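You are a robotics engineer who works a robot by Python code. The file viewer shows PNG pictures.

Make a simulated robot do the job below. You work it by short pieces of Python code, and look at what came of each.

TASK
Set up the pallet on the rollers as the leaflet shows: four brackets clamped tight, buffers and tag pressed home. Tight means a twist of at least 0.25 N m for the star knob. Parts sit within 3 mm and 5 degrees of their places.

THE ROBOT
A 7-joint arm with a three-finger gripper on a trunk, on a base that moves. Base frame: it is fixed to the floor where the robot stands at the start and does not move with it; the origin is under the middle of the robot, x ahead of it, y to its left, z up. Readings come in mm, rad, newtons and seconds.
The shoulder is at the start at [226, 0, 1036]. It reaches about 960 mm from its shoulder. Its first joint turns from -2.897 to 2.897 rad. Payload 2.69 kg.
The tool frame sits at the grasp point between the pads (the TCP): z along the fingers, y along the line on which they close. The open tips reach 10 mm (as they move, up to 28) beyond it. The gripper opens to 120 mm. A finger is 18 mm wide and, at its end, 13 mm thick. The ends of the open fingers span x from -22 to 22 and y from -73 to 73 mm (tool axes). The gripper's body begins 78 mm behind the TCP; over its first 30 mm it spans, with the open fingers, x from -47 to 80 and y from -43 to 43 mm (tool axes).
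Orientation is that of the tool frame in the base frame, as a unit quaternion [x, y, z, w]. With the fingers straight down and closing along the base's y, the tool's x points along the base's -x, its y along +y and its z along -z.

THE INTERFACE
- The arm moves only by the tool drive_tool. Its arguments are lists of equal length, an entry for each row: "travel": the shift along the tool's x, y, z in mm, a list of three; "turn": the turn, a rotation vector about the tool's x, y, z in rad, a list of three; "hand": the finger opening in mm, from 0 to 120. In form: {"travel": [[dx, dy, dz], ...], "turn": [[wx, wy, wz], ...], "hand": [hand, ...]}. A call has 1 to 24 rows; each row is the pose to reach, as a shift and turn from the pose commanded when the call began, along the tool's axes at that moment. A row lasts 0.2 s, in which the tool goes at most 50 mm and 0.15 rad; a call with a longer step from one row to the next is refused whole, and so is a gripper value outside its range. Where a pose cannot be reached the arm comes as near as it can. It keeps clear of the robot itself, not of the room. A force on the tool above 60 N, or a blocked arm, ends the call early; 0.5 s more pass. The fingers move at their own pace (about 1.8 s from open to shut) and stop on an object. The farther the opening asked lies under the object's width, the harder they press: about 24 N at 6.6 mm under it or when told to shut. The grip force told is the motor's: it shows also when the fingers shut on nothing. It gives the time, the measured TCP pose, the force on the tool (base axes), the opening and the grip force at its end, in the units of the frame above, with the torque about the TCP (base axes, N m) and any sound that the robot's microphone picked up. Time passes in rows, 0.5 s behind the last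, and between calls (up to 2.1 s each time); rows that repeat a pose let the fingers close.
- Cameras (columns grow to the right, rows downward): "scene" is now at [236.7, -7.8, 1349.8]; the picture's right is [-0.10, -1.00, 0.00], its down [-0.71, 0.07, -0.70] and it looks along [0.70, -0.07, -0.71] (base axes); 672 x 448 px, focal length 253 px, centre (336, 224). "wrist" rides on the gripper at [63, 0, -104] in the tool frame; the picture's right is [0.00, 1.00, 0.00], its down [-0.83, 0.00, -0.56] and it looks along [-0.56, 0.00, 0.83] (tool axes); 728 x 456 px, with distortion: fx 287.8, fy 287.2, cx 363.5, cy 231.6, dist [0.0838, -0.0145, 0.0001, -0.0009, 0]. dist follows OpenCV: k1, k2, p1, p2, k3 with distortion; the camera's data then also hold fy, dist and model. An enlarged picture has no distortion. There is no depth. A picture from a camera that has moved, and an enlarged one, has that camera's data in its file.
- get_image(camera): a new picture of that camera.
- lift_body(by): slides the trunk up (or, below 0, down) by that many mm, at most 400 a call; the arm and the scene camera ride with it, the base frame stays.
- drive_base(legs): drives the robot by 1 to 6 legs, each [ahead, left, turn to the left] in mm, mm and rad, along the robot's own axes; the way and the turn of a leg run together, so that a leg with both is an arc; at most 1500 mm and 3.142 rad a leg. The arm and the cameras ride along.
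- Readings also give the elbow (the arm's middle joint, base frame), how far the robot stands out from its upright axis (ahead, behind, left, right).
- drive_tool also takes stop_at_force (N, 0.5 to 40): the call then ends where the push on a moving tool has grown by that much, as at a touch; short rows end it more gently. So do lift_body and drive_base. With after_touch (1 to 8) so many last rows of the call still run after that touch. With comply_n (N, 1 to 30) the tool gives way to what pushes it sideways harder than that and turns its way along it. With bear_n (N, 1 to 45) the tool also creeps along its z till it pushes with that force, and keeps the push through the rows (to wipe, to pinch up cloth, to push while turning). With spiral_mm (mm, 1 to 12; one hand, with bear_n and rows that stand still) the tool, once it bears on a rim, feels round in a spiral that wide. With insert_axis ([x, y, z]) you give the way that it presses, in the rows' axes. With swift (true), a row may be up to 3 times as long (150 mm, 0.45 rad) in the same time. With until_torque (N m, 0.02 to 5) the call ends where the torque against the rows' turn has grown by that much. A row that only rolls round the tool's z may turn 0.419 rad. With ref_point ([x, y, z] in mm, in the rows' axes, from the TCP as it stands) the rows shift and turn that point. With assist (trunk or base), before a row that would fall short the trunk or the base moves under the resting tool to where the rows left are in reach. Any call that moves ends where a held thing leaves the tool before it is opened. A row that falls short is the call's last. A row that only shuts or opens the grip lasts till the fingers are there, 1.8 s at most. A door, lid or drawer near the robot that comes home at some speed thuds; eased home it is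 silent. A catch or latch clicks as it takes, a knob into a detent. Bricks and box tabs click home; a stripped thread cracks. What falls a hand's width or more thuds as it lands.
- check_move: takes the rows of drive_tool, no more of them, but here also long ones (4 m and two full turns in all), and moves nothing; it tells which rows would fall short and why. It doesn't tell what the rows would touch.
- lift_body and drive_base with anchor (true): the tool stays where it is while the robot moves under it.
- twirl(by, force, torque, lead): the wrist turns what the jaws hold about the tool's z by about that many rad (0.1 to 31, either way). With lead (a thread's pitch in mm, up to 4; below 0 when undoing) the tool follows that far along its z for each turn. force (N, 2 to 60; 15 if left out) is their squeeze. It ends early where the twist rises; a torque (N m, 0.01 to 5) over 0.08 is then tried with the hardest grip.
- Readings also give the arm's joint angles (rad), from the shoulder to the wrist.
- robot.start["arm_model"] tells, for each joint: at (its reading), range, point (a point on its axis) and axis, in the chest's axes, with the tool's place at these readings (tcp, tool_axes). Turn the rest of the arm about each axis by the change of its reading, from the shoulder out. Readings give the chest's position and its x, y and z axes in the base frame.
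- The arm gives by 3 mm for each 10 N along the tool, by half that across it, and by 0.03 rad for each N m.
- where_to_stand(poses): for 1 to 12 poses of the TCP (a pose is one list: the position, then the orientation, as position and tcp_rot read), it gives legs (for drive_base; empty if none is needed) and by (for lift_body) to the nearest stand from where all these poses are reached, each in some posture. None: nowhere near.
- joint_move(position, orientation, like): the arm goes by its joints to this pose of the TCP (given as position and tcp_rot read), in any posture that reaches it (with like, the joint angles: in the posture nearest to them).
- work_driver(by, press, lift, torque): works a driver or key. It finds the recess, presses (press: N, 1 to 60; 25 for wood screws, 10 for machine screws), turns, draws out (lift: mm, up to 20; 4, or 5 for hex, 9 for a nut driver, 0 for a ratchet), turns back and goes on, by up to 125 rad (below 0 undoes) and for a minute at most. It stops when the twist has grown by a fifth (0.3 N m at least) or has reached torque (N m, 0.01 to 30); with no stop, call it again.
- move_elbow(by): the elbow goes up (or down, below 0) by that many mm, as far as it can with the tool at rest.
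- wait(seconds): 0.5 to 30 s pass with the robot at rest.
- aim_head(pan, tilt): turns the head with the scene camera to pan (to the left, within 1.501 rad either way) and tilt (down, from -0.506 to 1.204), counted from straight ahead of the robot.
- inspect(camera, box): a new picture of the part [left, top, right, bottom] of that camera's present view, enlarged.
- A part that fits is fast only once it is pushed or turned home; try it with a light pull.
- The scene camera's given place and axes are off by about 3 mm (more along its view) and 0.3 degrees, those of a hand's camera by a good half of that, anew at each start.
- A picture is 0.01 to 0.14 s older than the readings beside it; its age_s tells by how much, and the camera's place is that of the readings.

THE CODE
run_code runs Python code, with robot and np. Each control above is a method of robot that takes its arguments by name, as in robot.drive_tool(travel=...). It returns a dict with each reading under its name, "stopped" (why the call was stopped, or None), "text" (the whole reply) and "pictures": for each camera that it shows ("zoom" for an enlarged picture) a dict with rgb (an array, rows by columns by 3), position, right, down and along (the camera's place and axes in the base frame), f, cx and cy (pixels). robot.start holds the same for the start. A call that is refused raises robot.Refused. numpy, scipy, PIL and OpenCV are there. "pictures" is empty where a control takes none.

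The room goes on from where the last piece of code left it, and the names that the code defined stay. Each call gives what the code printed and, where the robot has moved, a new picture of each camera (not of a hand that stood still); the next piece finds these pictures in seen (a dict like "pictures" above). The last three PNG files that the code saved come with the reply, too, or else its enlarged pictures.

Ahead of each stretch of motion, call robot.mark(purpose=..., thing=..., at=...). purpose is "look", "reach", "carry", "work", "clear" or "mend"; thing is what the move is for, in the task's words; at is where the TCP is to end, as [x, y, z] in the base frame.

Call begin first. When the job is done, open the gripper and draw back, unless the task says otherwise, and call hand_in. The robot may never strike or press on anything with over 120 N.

Request:
begin()

```text
The code runs in /workdir/runs/start0.
clock: 0.0
position: [463.9, 207.8, 1107.2]
tcp_rot: [-0.001, 1.0, 0.001, 0.0]
force: [0.2, 0.5, 0.3]
torque: [-0.01, 0.03, 0.01]
width: 120.0
finger_force: 0.1
joint angles: [-1.843, 1.918, 0.867, 2.028, -2.246, -1.976, -0.459]
elbow: [163.8, 328.3, 1176.7]
trunk travel left (down, up): [-613.0, 0.0]
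robot x, y, heading: [0.2, -0.1, -0.0]
stands out: [513.0, 306.0, 402.0, 306.0]
chest position: [127.0, 0.3, 1037.9]
chest axes: [[1.0, 0.0, 0.0], [0.0, 1.0, 0.0], [0.0, 0.0, 1.0]]
head pan, tilt: [-0.096, 0.789]
at 0 s; pictures: scene, wrist
```

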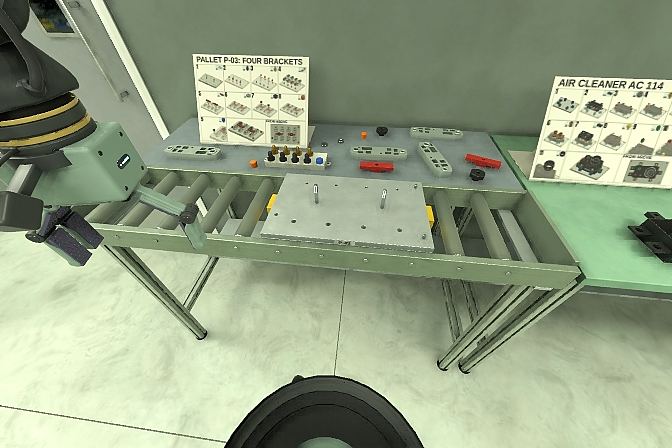

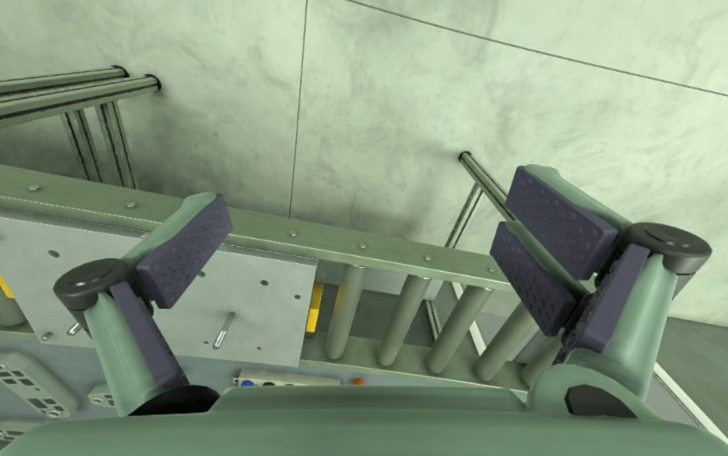

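```python
from PIL import Image
import os
print(robot.start.keys())
print(robot.start['arm_model'])
def save(p,name,scale=1):
    im=Image.fromarray(p['rgb'])
    if scale!=1: im=im.resize((int(im.width*scale),int(im.height*scale)),Image.LANCZOS)
    im.save(name)
r=robot.inspect(camera='scene',box=[185,48,325,152])
print(r['text']); p=r['pictures']['zoom']; print({k:(v if k!='rgb' else v.shape) for k,v in p.items()})
save(p,'leaf.png')
```

```text
dict_keys(['stopped', 'text', 'clock', 'position', 'tcp_rot', 'force', 'torque', 'width', 'finger_force', 'joint angles', 'elbow', 'trunk travel left (down, up)', 'robot x, y, heading', 'stands out', 'chest position', 'chest axes', 'head pan, tilt', 'pictures', 'arm_model'])
{'at': [-1.84272, 1.91881, 0.86813, 2.02877, -2.24606, -1.97571, -0.45972], 'range': [[-2.86234, 2.86234], [-1.15192, 2.16421], [-2.56563, 2.56563], [0.03491, 2.56563], [-2.86234, 2.86234], [-2.00713, 2.00713], [-3.00197, 3.00197]], 'point': [[100.0, 0.0, 100.0], [100.0, 0.0, 0.0], [72.7, 97.8, 36.8], [37.1, 325.7, 144.2], [136.5, 307.4, 209.9], [338.2, 207.8, 306.4], [338.2, 207.8, 236.4]], 'axis': [[0.0, 0.0, -1.0], [0.9633, 0.2686, 0.0], [-0.2525, 0.9055, 0.3411], [0.5526, 0.4243, -0.7174], [0.8241, -0.4069, 0.3941], [-0.4428, -0.8966, 0.0001], [0.0002, -0.0002, -1.0]], 'slides': [False, False, False, False, False, False, False], 'tcp': [338.2, 207.7, 71.0], 'tool_axes': [[-1.0, -0.0011, -0.0002], [-0.0011, 1.0, -0.0002], [0.0002, -0.0002, -1.0]]}
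4.31 times; it has an f, cx and cy of its own
{'position': array([ 236.7,   -7.8, 1349.8]), 'right': array([-0.0966, -0.9953,  0.    ]), 'down': array([-0.7068,  0.0686, -0.7041]), 'along': array([ 0.7008, -0.068 , -0.7101]), 'f': 1089.5, 'cx': 684.9, 'cy': 758.2, 'age_s': 0.041, 'rgb': (448, 672, 3)}
at 0 s; pictures: leaf.png
```

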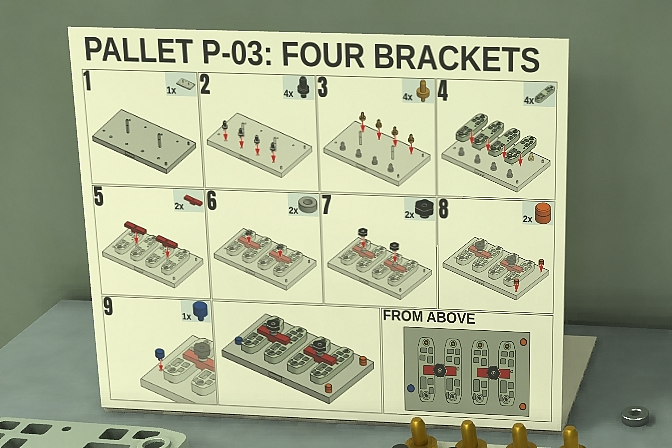

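```python
def zoom(box,name=None,cam='scene',scale=1):
    r=robot.inspect(camera=cam,box=box); p=r['pictures']['zoom']
    if name: save(p,name,scale)
    return p
a=zoom([192,60,255,102],'a.png',scale=2)
b=zoom([248,60,311,102],'b.png',scale=2)
c=zoom([245,105,311,149],'c.png',scale=2)
print(a['f'])
```

```text
2697.7
at 0 s; pictures: a.png, b.png, c.png
```

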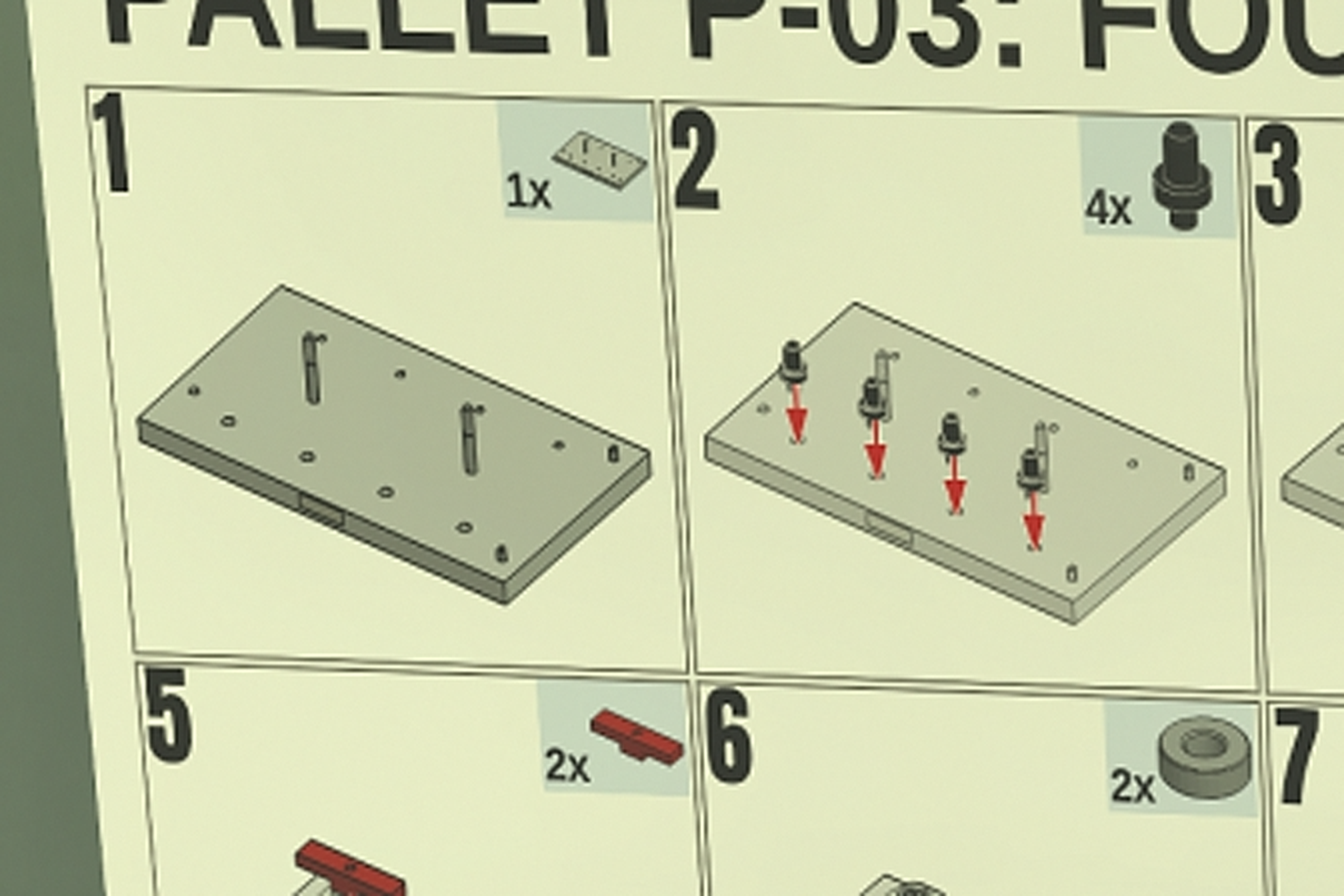

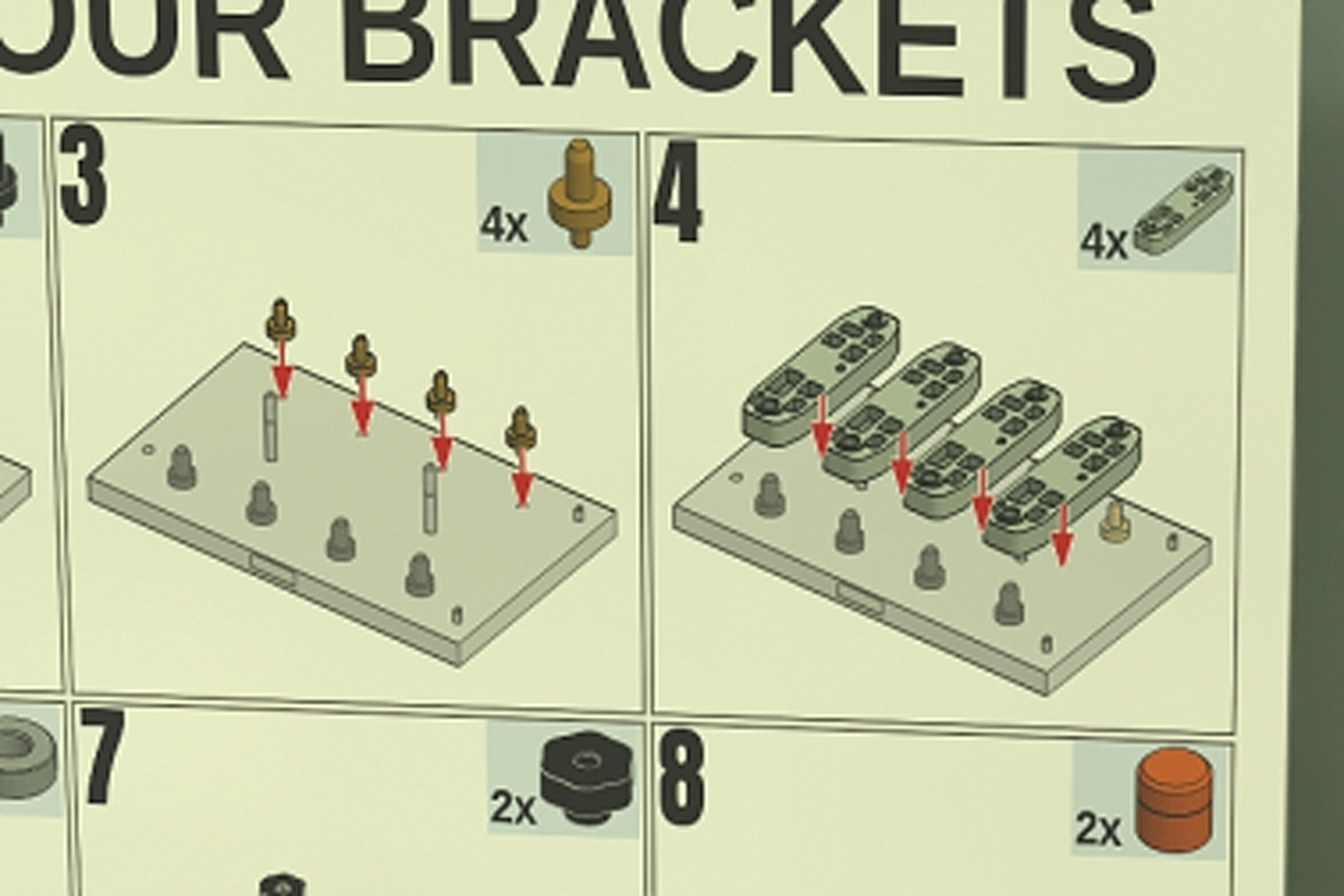

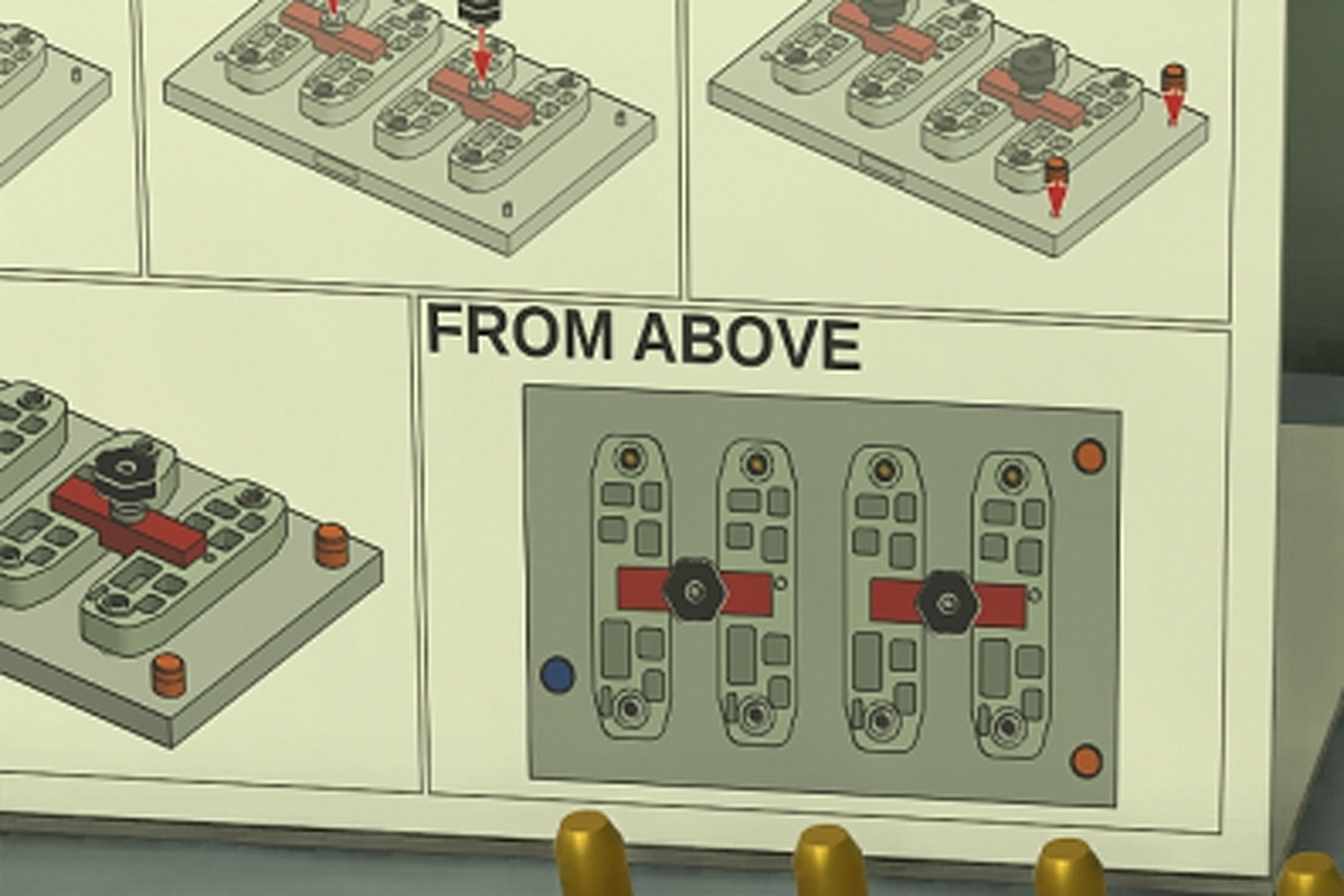

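```python
a=zoom([196,88,259,130],'a.png',scale=2)
b=zoom([248,84,311,126],'b.png',scale=2)
c=zoom([198,108,268,152],'c.png',scale=2)
```

```text
at 0 s; pictures: a.png, b.png, c.png
```

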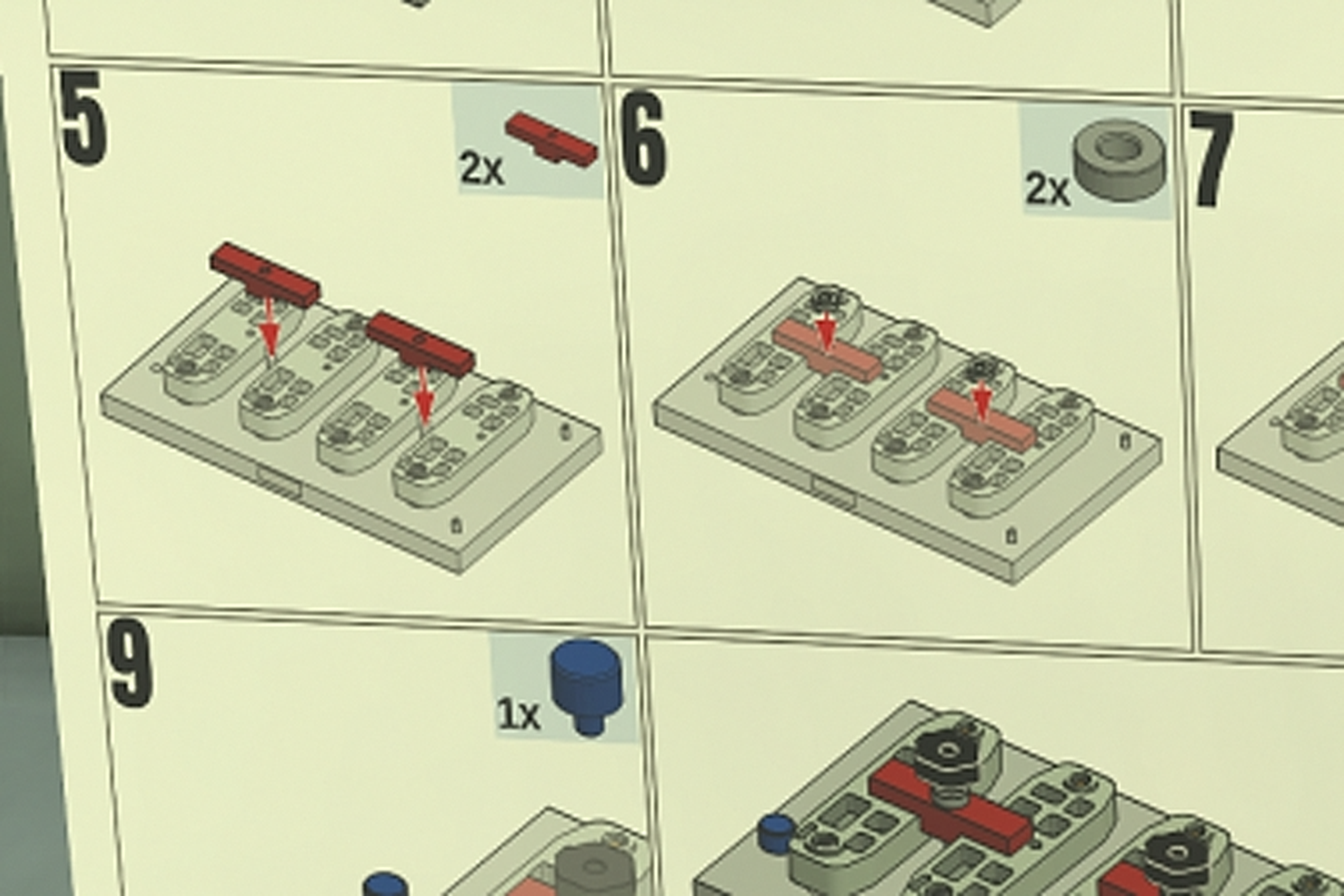

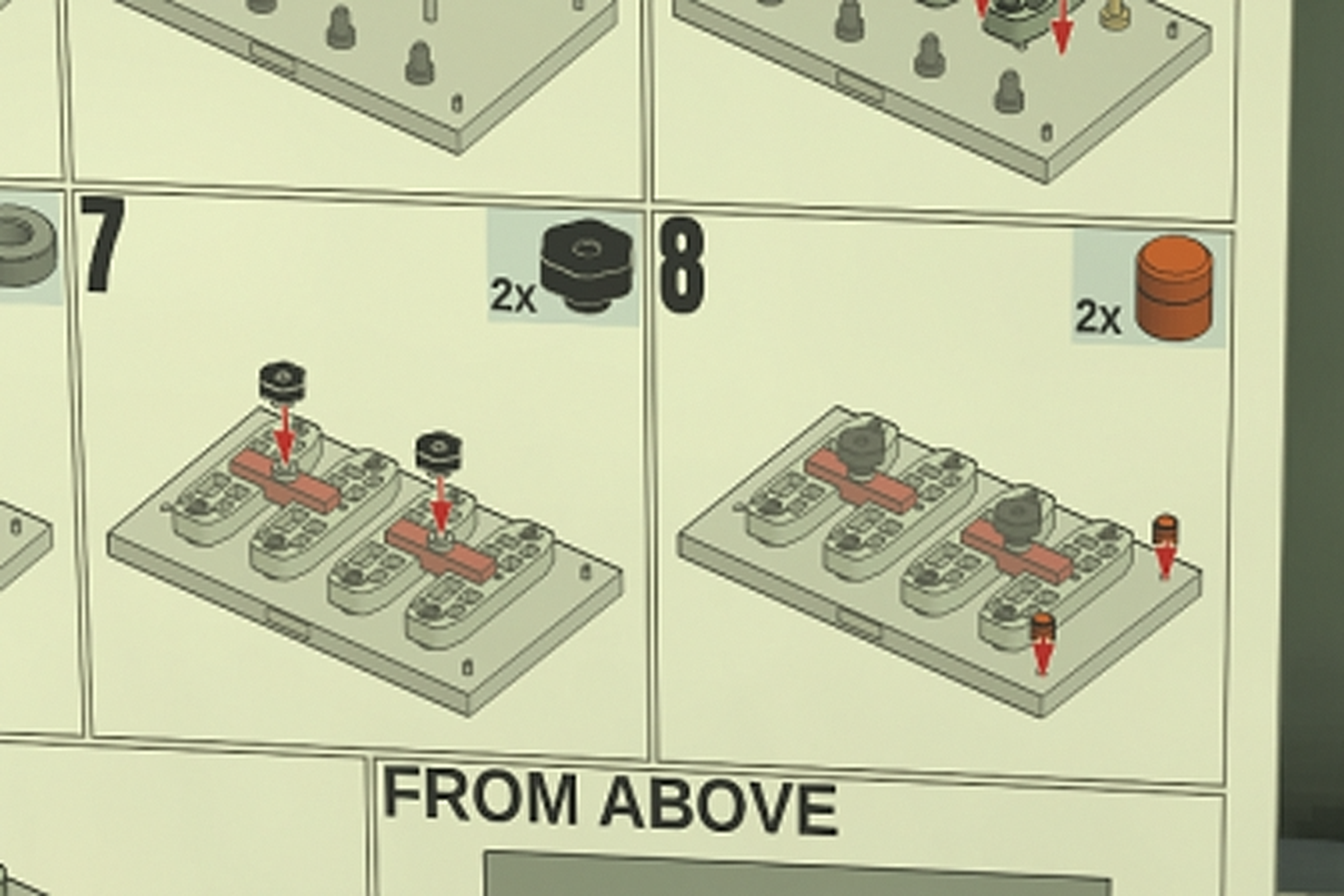

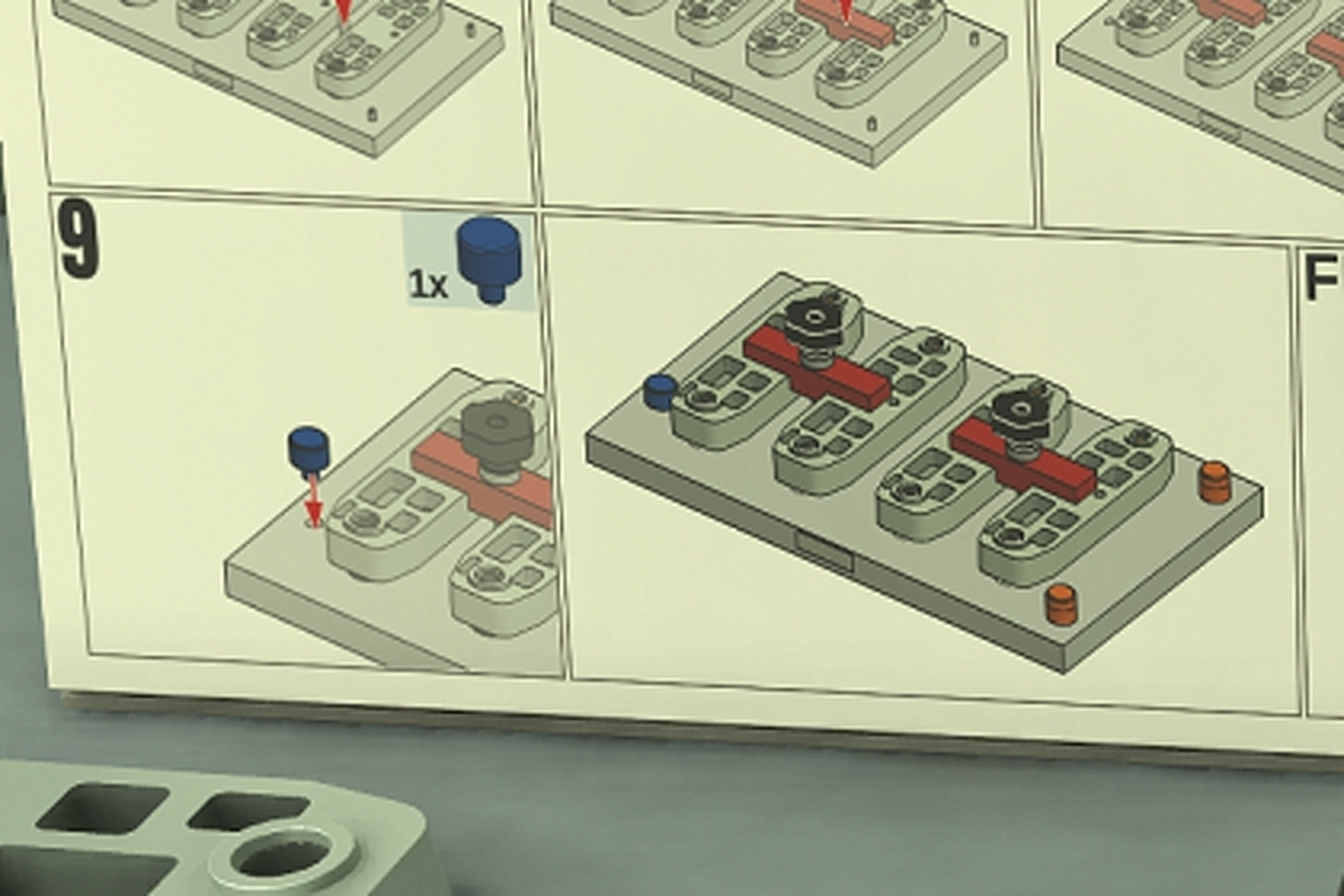

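```python
a=zoom([240,125,352,200],'a.png',scale=2)
b=zoom([340,115,510,200],'b.png',scale=2)
c=zoom([255,160,445,260],'c.png',scale=2)
```

```text
at 0 s; pictures: a.png, b.png, c.png
```

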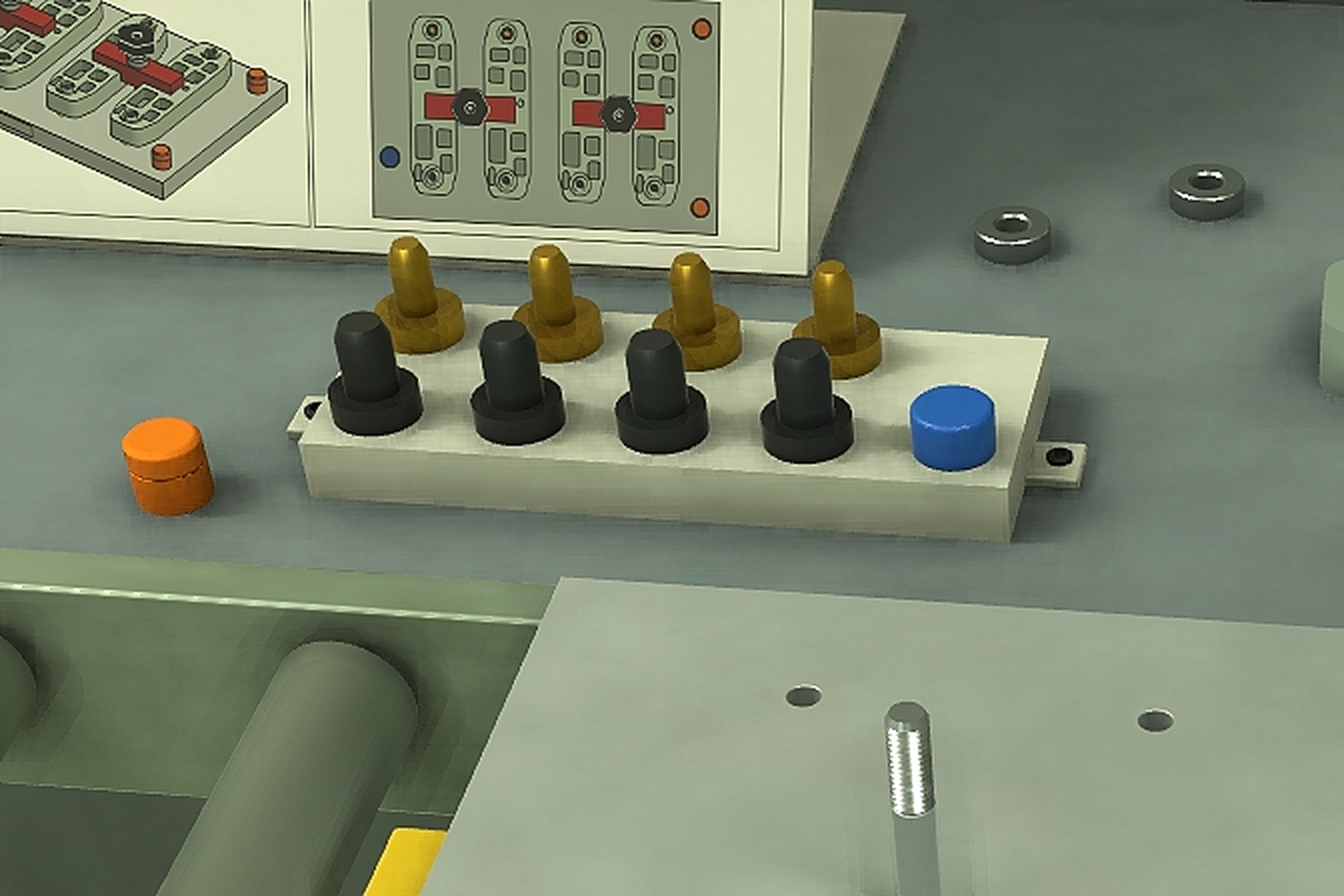

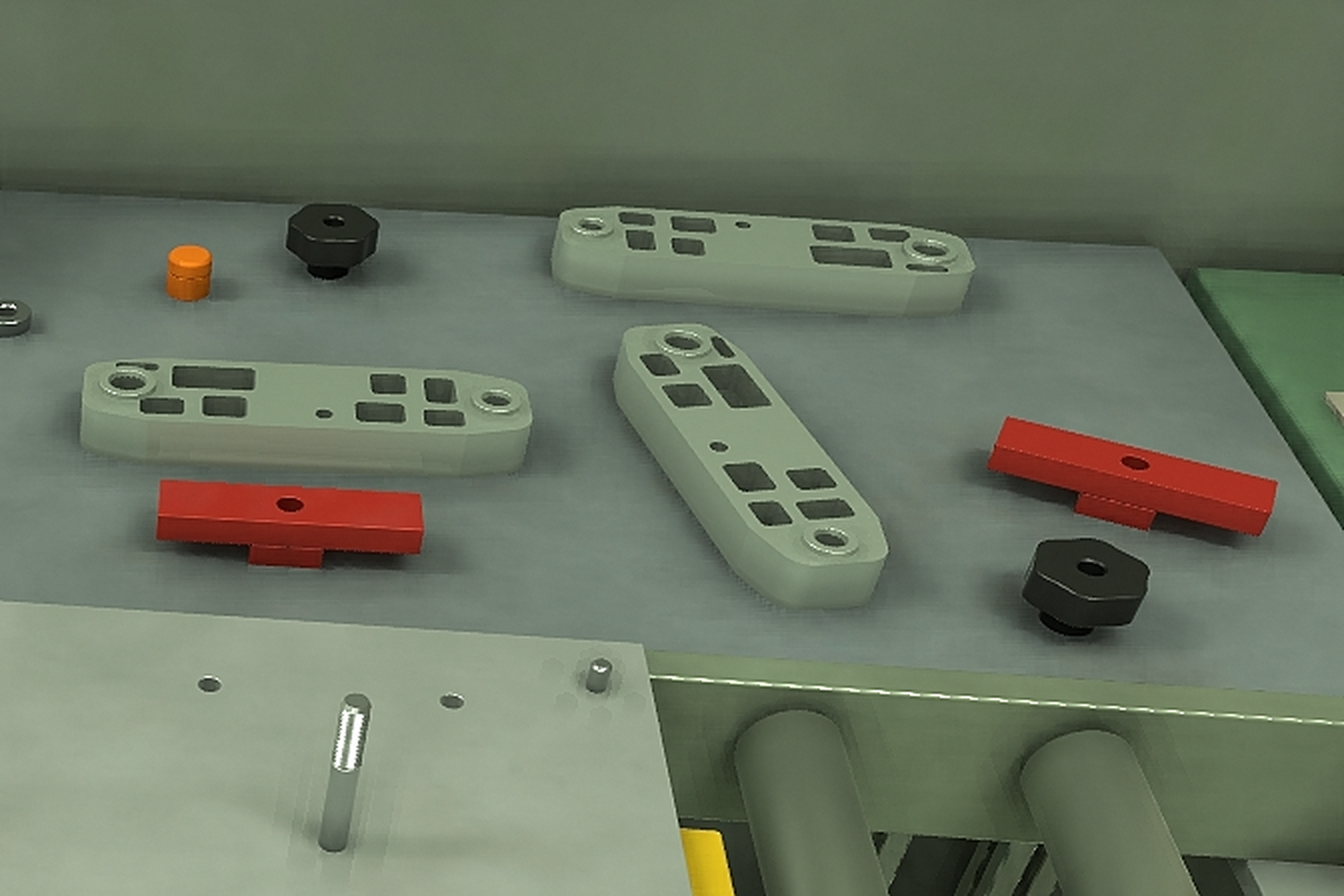

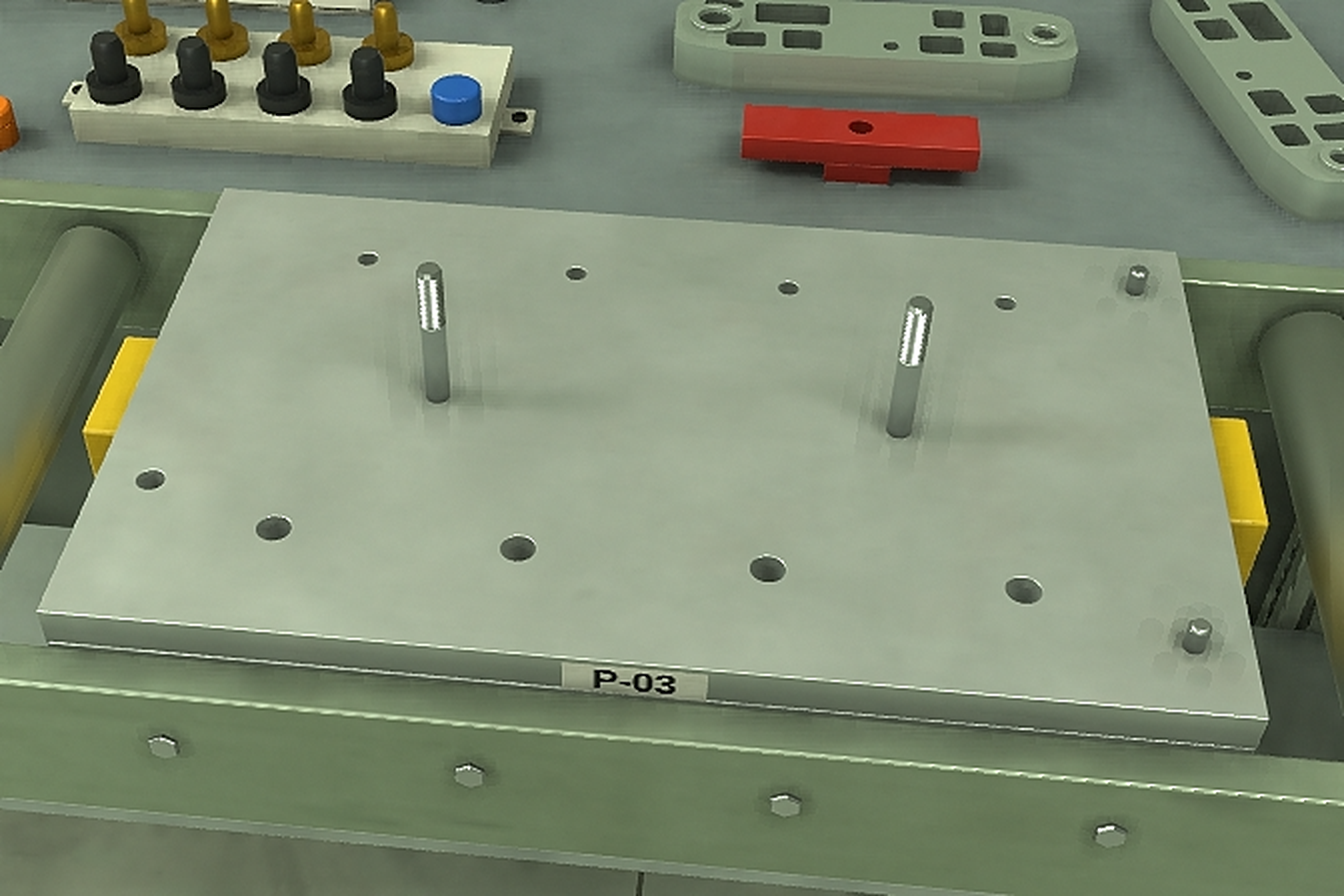

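```python
a=zoom([150,115,262,190],'a.png',scale=2)
S0=robot.get_image(camera='scene')['pictures']['scene']
W0=robot.get_image(camera='wrist')['pictures']['wrist']
print({k:(v if k!='rgb' else v.shape) for k,v in W0.items()})
print({k:(v if k!='rgb' else v.shape) for k,v in S0.items()})
wb=zoom([150,235,380,395],'b.png',cam='wrist',scale=2)
print({k:(v if k!='rgb' else v.shape) for k,v in wb.items()})
wc=zoom([0,225,230,420],'c.png',cam='wrist',scale=2)
sc=zoom([255,160,445,260])
```

```text
{'position': array([ 401.4,  207.5, 1211.3]), 'right': array([-0.005,  1.   ,  0.   ]), 'down': array([0.8313, 0.0041, 0.5558]), 'along': array([ 0.5558,  0.0028, -0.8313]), 'f': 287.8, 'cx': 363.5, 'cy': 231.6, 'fy': 287.2, 'dist': array([ 0.0838, -0.0145,  0.0001, -0.0009,  0.    ]), 'model': 'radial', 'age_s': 0.023, 'rgb': (456, 728, 3)}
{'position': array([ 236.7,   -7.8, 1349.8]), 'right': array([-0.0966, -0.9953,  0.    ]), 'down': array([-0.7068,  0.0686, -0.7041]), 'along': array([ 0.7008, -0.068 , -0.7101]), 'f': 252.9, 'cx': 336.0, 'cy': 224.0, 'age_s': 0.041, 'rgb': (448, 672, 3)}
{'position': array([ 401.4,  207.5, 1211.3]), 'right': array([-0.005,  1.   ,  0.   ]), 'down': array([0.8313, 0.0041, 0.5558]), 'along': array([ 0.5558,  0.0028, -0.8313]), 'f': 833.7, 'cx': 637.1, 'cy': -9.6, 'age_s': 0.023, 'rgb': (453, 728, 3)}
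at 0 s; pictures: a.png, b.png, c.png
```

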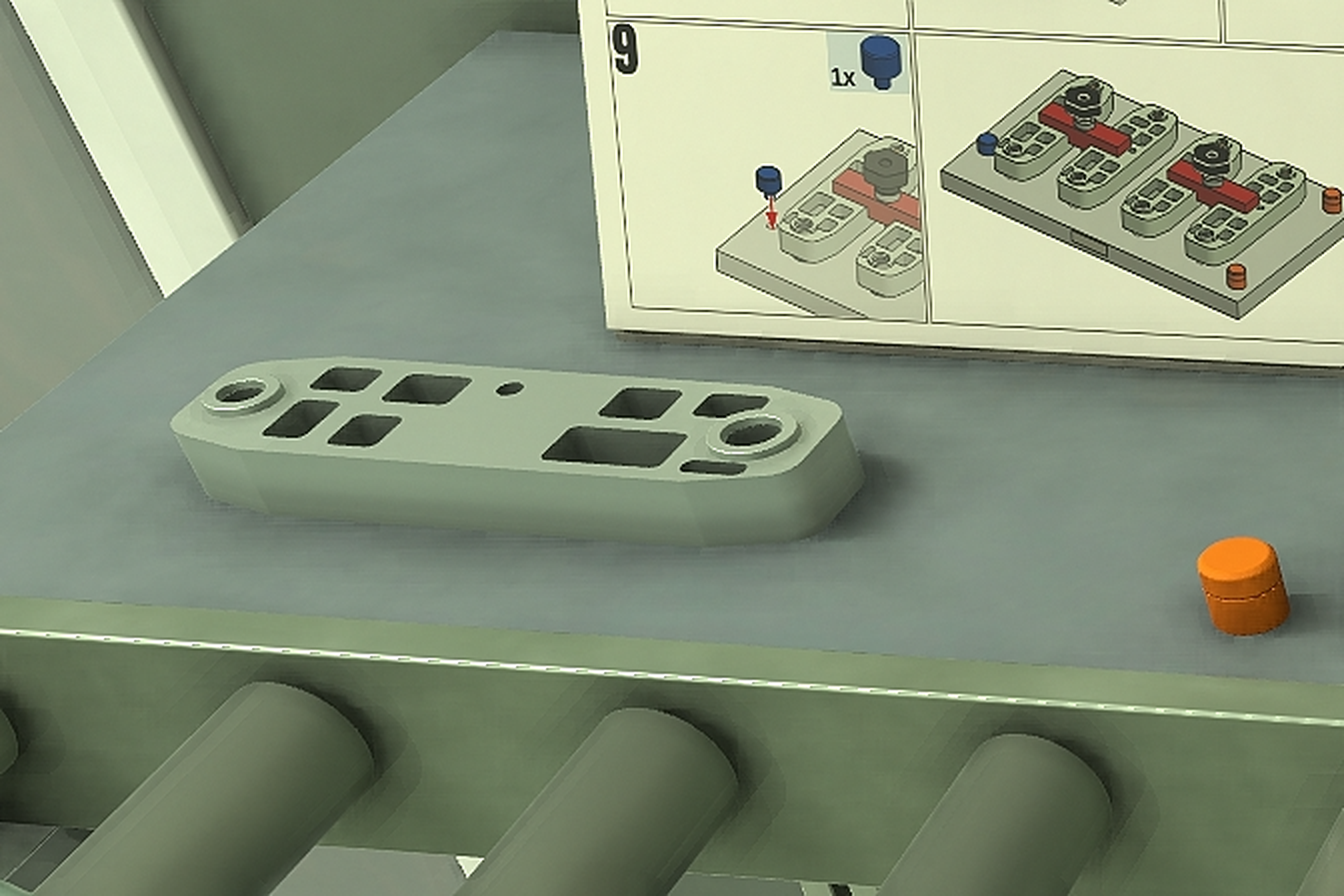

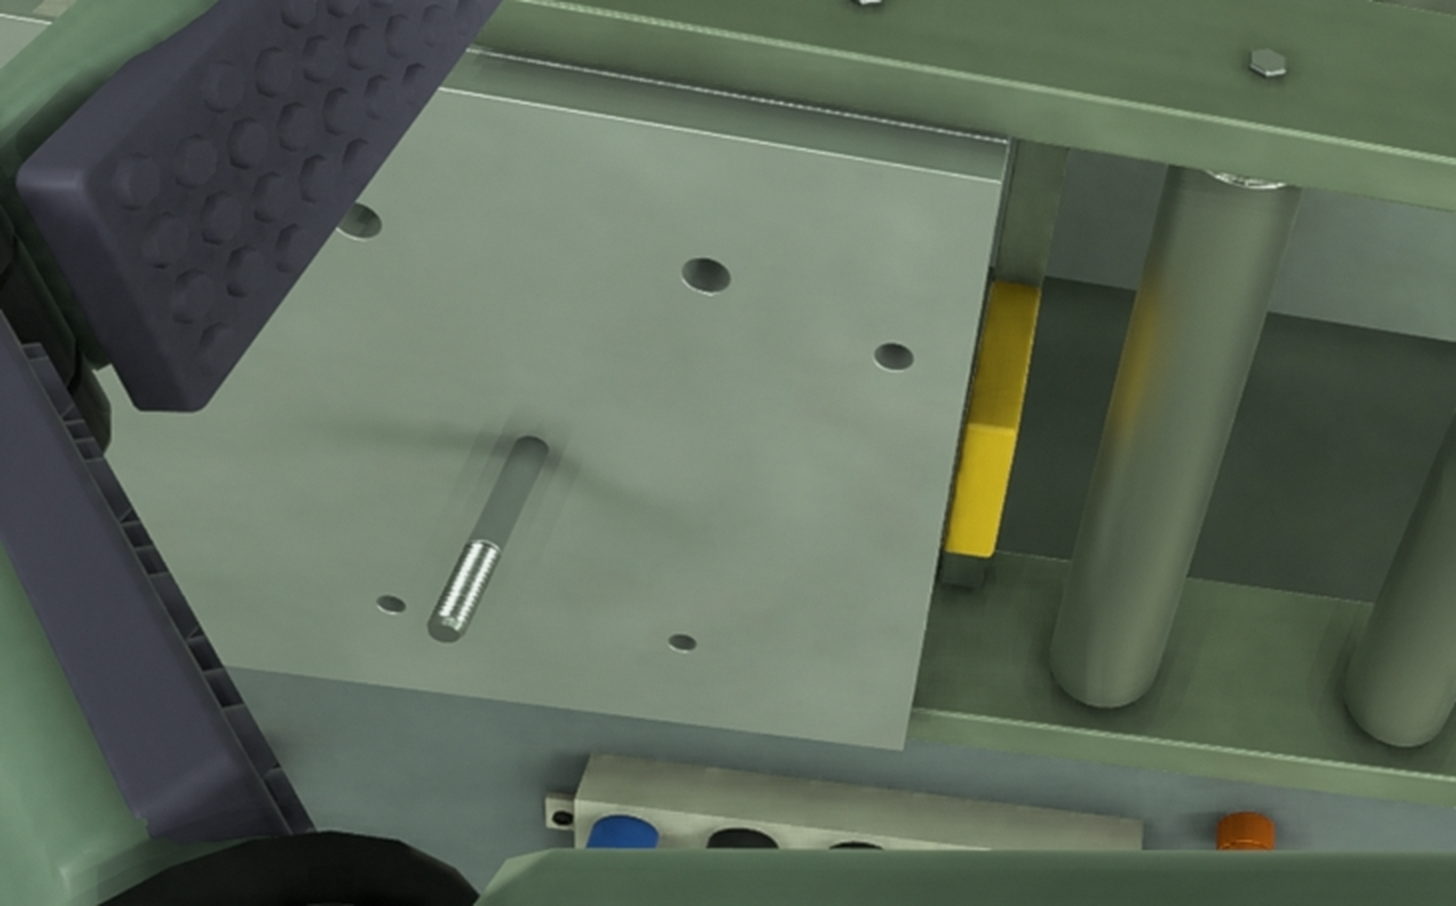

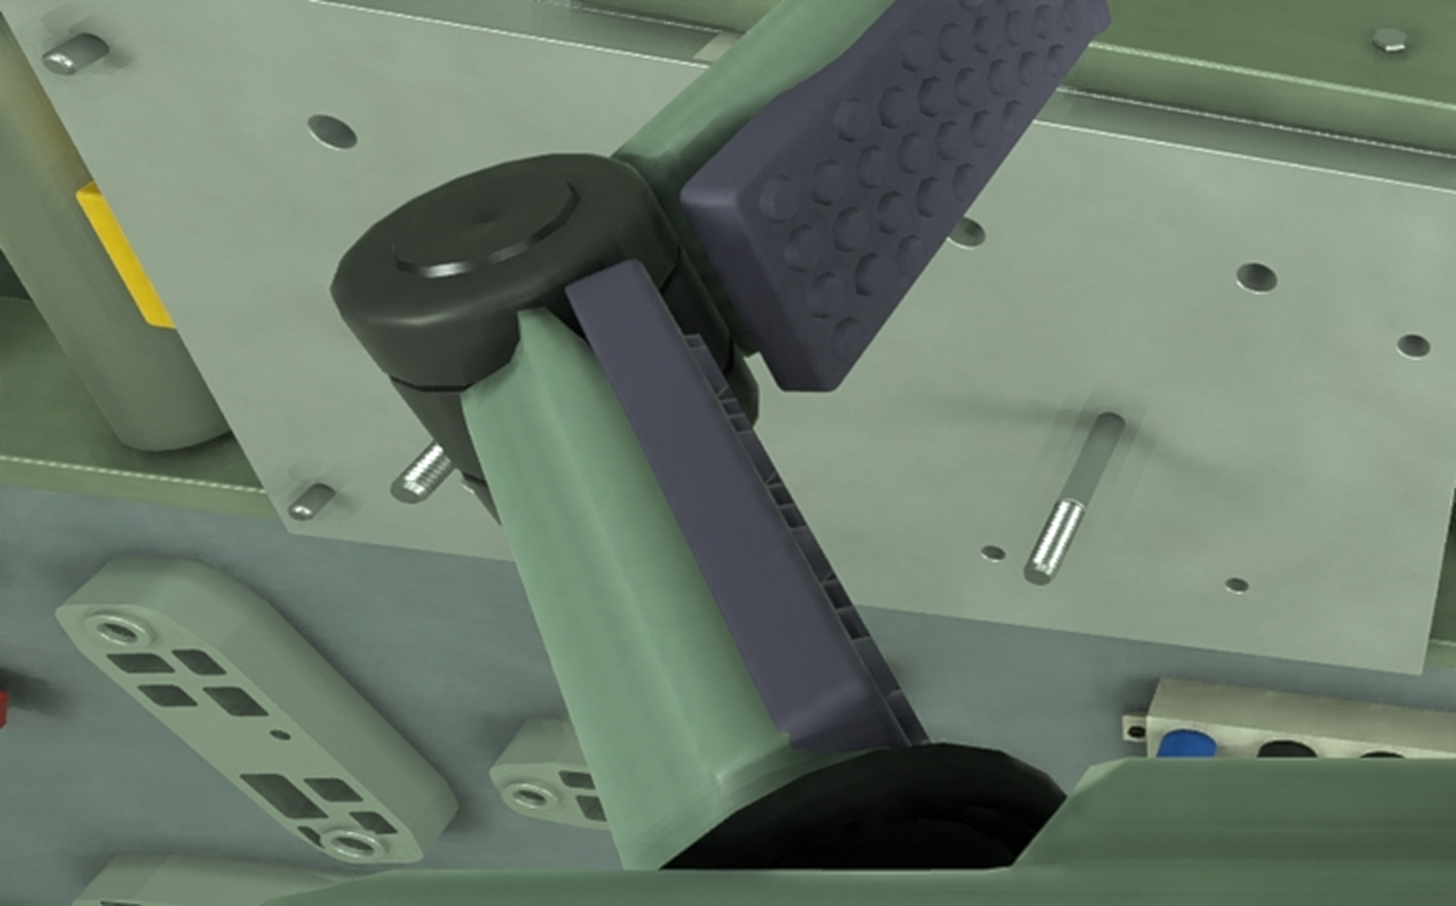

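```python
import cv2
from scipy.spatial.transform import Rotation as Rot
from scipy.optimize import least_squares
np.set_printoptions(precision=2,suppress=True,linewidth=160)
def ray(p,u,v,s=1):
    # u,v in picture upscaled s times
    u=(u+0.5)/s-0.5; v=(v+0.5)/s-0.5
    if 'dist' in p and p.get('dist') is not None:
        K=np.array([[p['f'],0,p['cx']],[0,p['fy'],p['cy']],[0,0,1]])
        x,y=cv2.undistortPoints(np.array([[[u,v]]],float),K,np.array(p['dist'],float)).ravel()
    else:
        x=(u-p['cx'])/p['f']; y=(v-p['cy'])/p.get('fy',p['f'])
    d=np.array(p['along'])+x*np.array(p['right'])+y*np.array(p['down'])
    return np.array(p['position'],float),d/np.linalg.norm(d)
def onz(p,u,v,z,s=1):
    o,d=ray(p,u,v,s); return o+d*(z-o[2])/d[2]
def tri(rays):
    A=np.zeros((3,3));b=np.zeros(3)
    for o,d in rays:
        M=np.eye(3)-np.outer(d,d);A+=M;b+=M@o
    X=np.linalg.solve(A,b)
    return X,[round(float(np.linalg.norm(np.cross(X-o,d))),2) for o,d in rays]
def proj(p,X,s=1):
    X=np.atleast_2d(X)-np.array(p['position'])
    c=np.c_[X@p['right'],X@p['down'],X@p['along']]
    x=c[:,0]/c[:,2];y=c[:,1]/c[:,2]
    if 'dist' in p and p.get('dist') is not None:
        k1,k2,p1,p2,k3=p['dist'];r2=x*x+y*y;f=1+k1*r2+k2*r2*r2+k3*r2**3
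        x,y=x*f+2*p1*x*y+p2*(r2+2*x*x),y*f+p1*(r2+2*y*y)+2*p2*x*y
    uv=np.c_[x*p['f']+p['cx'],y*p.get('fy',p['f'])+p['cy']]
    return (uv+0.5)*s-0.5
pts={'tag':((150,479),wb,(894,356)),'F1':((273,527),wb,(706,275)),'B1':((368,259),wb,(682,642)),'B2':((576,273),wb,(391,604)),
'F4':((1023,589),wc,(332,131)),'S1top':((429,270),wb,(445,630)),'S2top':((920,303),wc,(408,490)),'cFL':((37,610),wb,(1000,182)),'cBL':((225,189),wb,(903,750)),'cBR':((1176,253),wc,(290,532)),
'dF':((1199,627),wc,(59,61)),'dB':((1138,272),wc,(301,510))}
for k,(a_,p,b_) in pts.items():
    print(k,*tri([ray(sc,*a_,2),ray(p,*b_,2)]))
```

```text
tag [744.59 103.99 886.5 ] [0.84, 0.84]
F1 [715.12  57.26 885.55] [0.77, 0.77]
B1 [877.5   19.51 885.1 ] [1.49, 1.49]
B2 [860.43 -69.56 883.72] [1.57, 1.57]
F4 [ 661.73 -211.82  880.49] [1.08, 1.08]
S1top [785.28  -6.7  945.21] [1.4, 1.4]
S2top [ 749.8  -186.27  942.72] [2.03, 2.03]
cFL [680.49 138.9  886.92] [0.32, 0.32]
cBL [937.55  83.39 885.04] [1.45, 1.45]
cBR [ 854.68 -334.82  879.79] [1.6, 1.6]
dF [ 630.05 -263.71  889.42] [1.03, 1.03]
dB [ 827.85 -306.34  890.77] [2.01, 2.01]
at 0 s; pictures: none, as the robot has not moved
```

```python
sb=zoom([340,115,510,200]); sa=zoom([240,125,352,200]); sl=zoom([150,115,262,190])
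pts={'br3small':(sb,(830,540),wc,(118,631)),'br3big':(sb,(682,342),wc,(354,845)),'br2small':(sb,(496,400),wc,(529,796)),'rackFRtop':(sa,(1009,487),wb,(577,802)),'rackFRbot':(sa,(1010,541),wb,(592,756)),'rackscrew':(sa,(1059,455),wb,(562,819)),'rackFLtop':(sa,(299,441),wb,(1143,850)),'rackFLbot':(sa,(311,496),wb,(1142,822))}
for k,(q,a_,p,b_) in pts.items():
    print(k,*tri([ray(q,*a_,2),ray(p,*b_,2)]))
ZS=862
for k,(p,uv,h) in {'orange1':(sa,(163,440),22),'black1':(sa,(361,320),50),'black4':(sa,(802,348),50),'gold1':(sa,(406,243),50),'gold4':(sa,(832,267),50),'blue':(sa,(953,405),35),'wash1':(sa,(1012,222),8),'wash2':(sa,(1206,180),8),
 'orange2':(sb,(190,256),22),'knob1':(sb,(334,221),30),'knob2':(sb,(1092,568),30),'red1':(sb,(290,504),25),'red2':(sb,(1135,463),25),'br2big':(sb,(126,381),28),'br2small':(sb,(496,400),28),'br4small':(sb,(591,224),28),'br4big':(sb,(929,248),28),'br1small':(sl,(240,393),28),'br1big':(sl,(752,433),28),
 'shelfBL':(sl,(497,31),0),'shelfBR':(sb,(1157,248),0),'leafL':(sl,(607,329),0),'leafR':(sa,(808,275),0)}.items():
    print(k,onz(p,*uv,ZS+h,2))
for k,uv in {'footL':(201,337),'footR1':(442,368),'footR2':(464,371)}.items(): print(k,onz(S0,*uv,0))
for k,uv in {'railFL':(103,231),'railFR':(578,272)}.items(): print(k,onz(S0,*uv,865))
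```

```text
br3small [ 914.99 -435.58  882.39] [2.0, 2.0]
br3big [1082.19 -431.28  883.75] [2.58, 2.58]
br2small [1035.84 -327.12  884.92] [2.46, 2.46]
rackFRtop [981.   -39.93 878.56] [1.35, 1.35]
rackFRbot [978.49 -39.49 862.43] [1.23, 1.23]
rackscrew [1012.38  -56.44  867.88] [2.04, 2.04]
rackFLtop [1020.34  162.    877.63] [4.66, 4.66]
rackFLbot [1013.96  160.87  866.92] [1.51, 1.51]
orange1 [1022.96  200.73  884.  ]
black1 [1035.01  140.51  912.  ]
black4 [1007.36   15.79  912.  ]
gold1 [1078.96  131.16  912.  ]
gold4 [1052.52    6.35  912.  ]
blue [998.19 -25.51 897.  ]
wash1 [1154.78  -51.5   870.  ]
wash2 [1177.3  -117.73  870.  ]
orange2 [1198.61 -214.35  884.  ]
knob1 [1213.86 -291.43  892.  ]
knob2 [ 874.67 -525.35  892.  ]
red1 [ 960.49 -215.18  887.  ]
red2 [ 957.22 -589.33  887.  ]
br2big [1065.12 -160.61  890.  ]
br2small [1031.94 -324.77  890.  ]
br4small [1201.9  -423.82  890.  ]
br4big [1158.84 -585.53  890.  ]
br1small [1138.65  514.12  890.  ]
br1big [1098.77  352.53  890.  ]
shelfBL [1478.82  549.3   862.  ]
shelfBR [1203.16 -742.57  862.  ]
leafL [1226.38  439.48  862.  ]
leafR [1141.21   15.82  862.  ]
footL [811.76 642.86   0.  ]
footR1 [ 549.99 -549.79    0.  ]
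footR2 [ 527.4  -649.17    0.  ]
railFL [748.51 557.6  865.  ]
railFR [ 509.18 -586.63  865.  ]
at 0 s; pictures: 018_zoom.png, 019_zoom.png, 020_zoom.png
```

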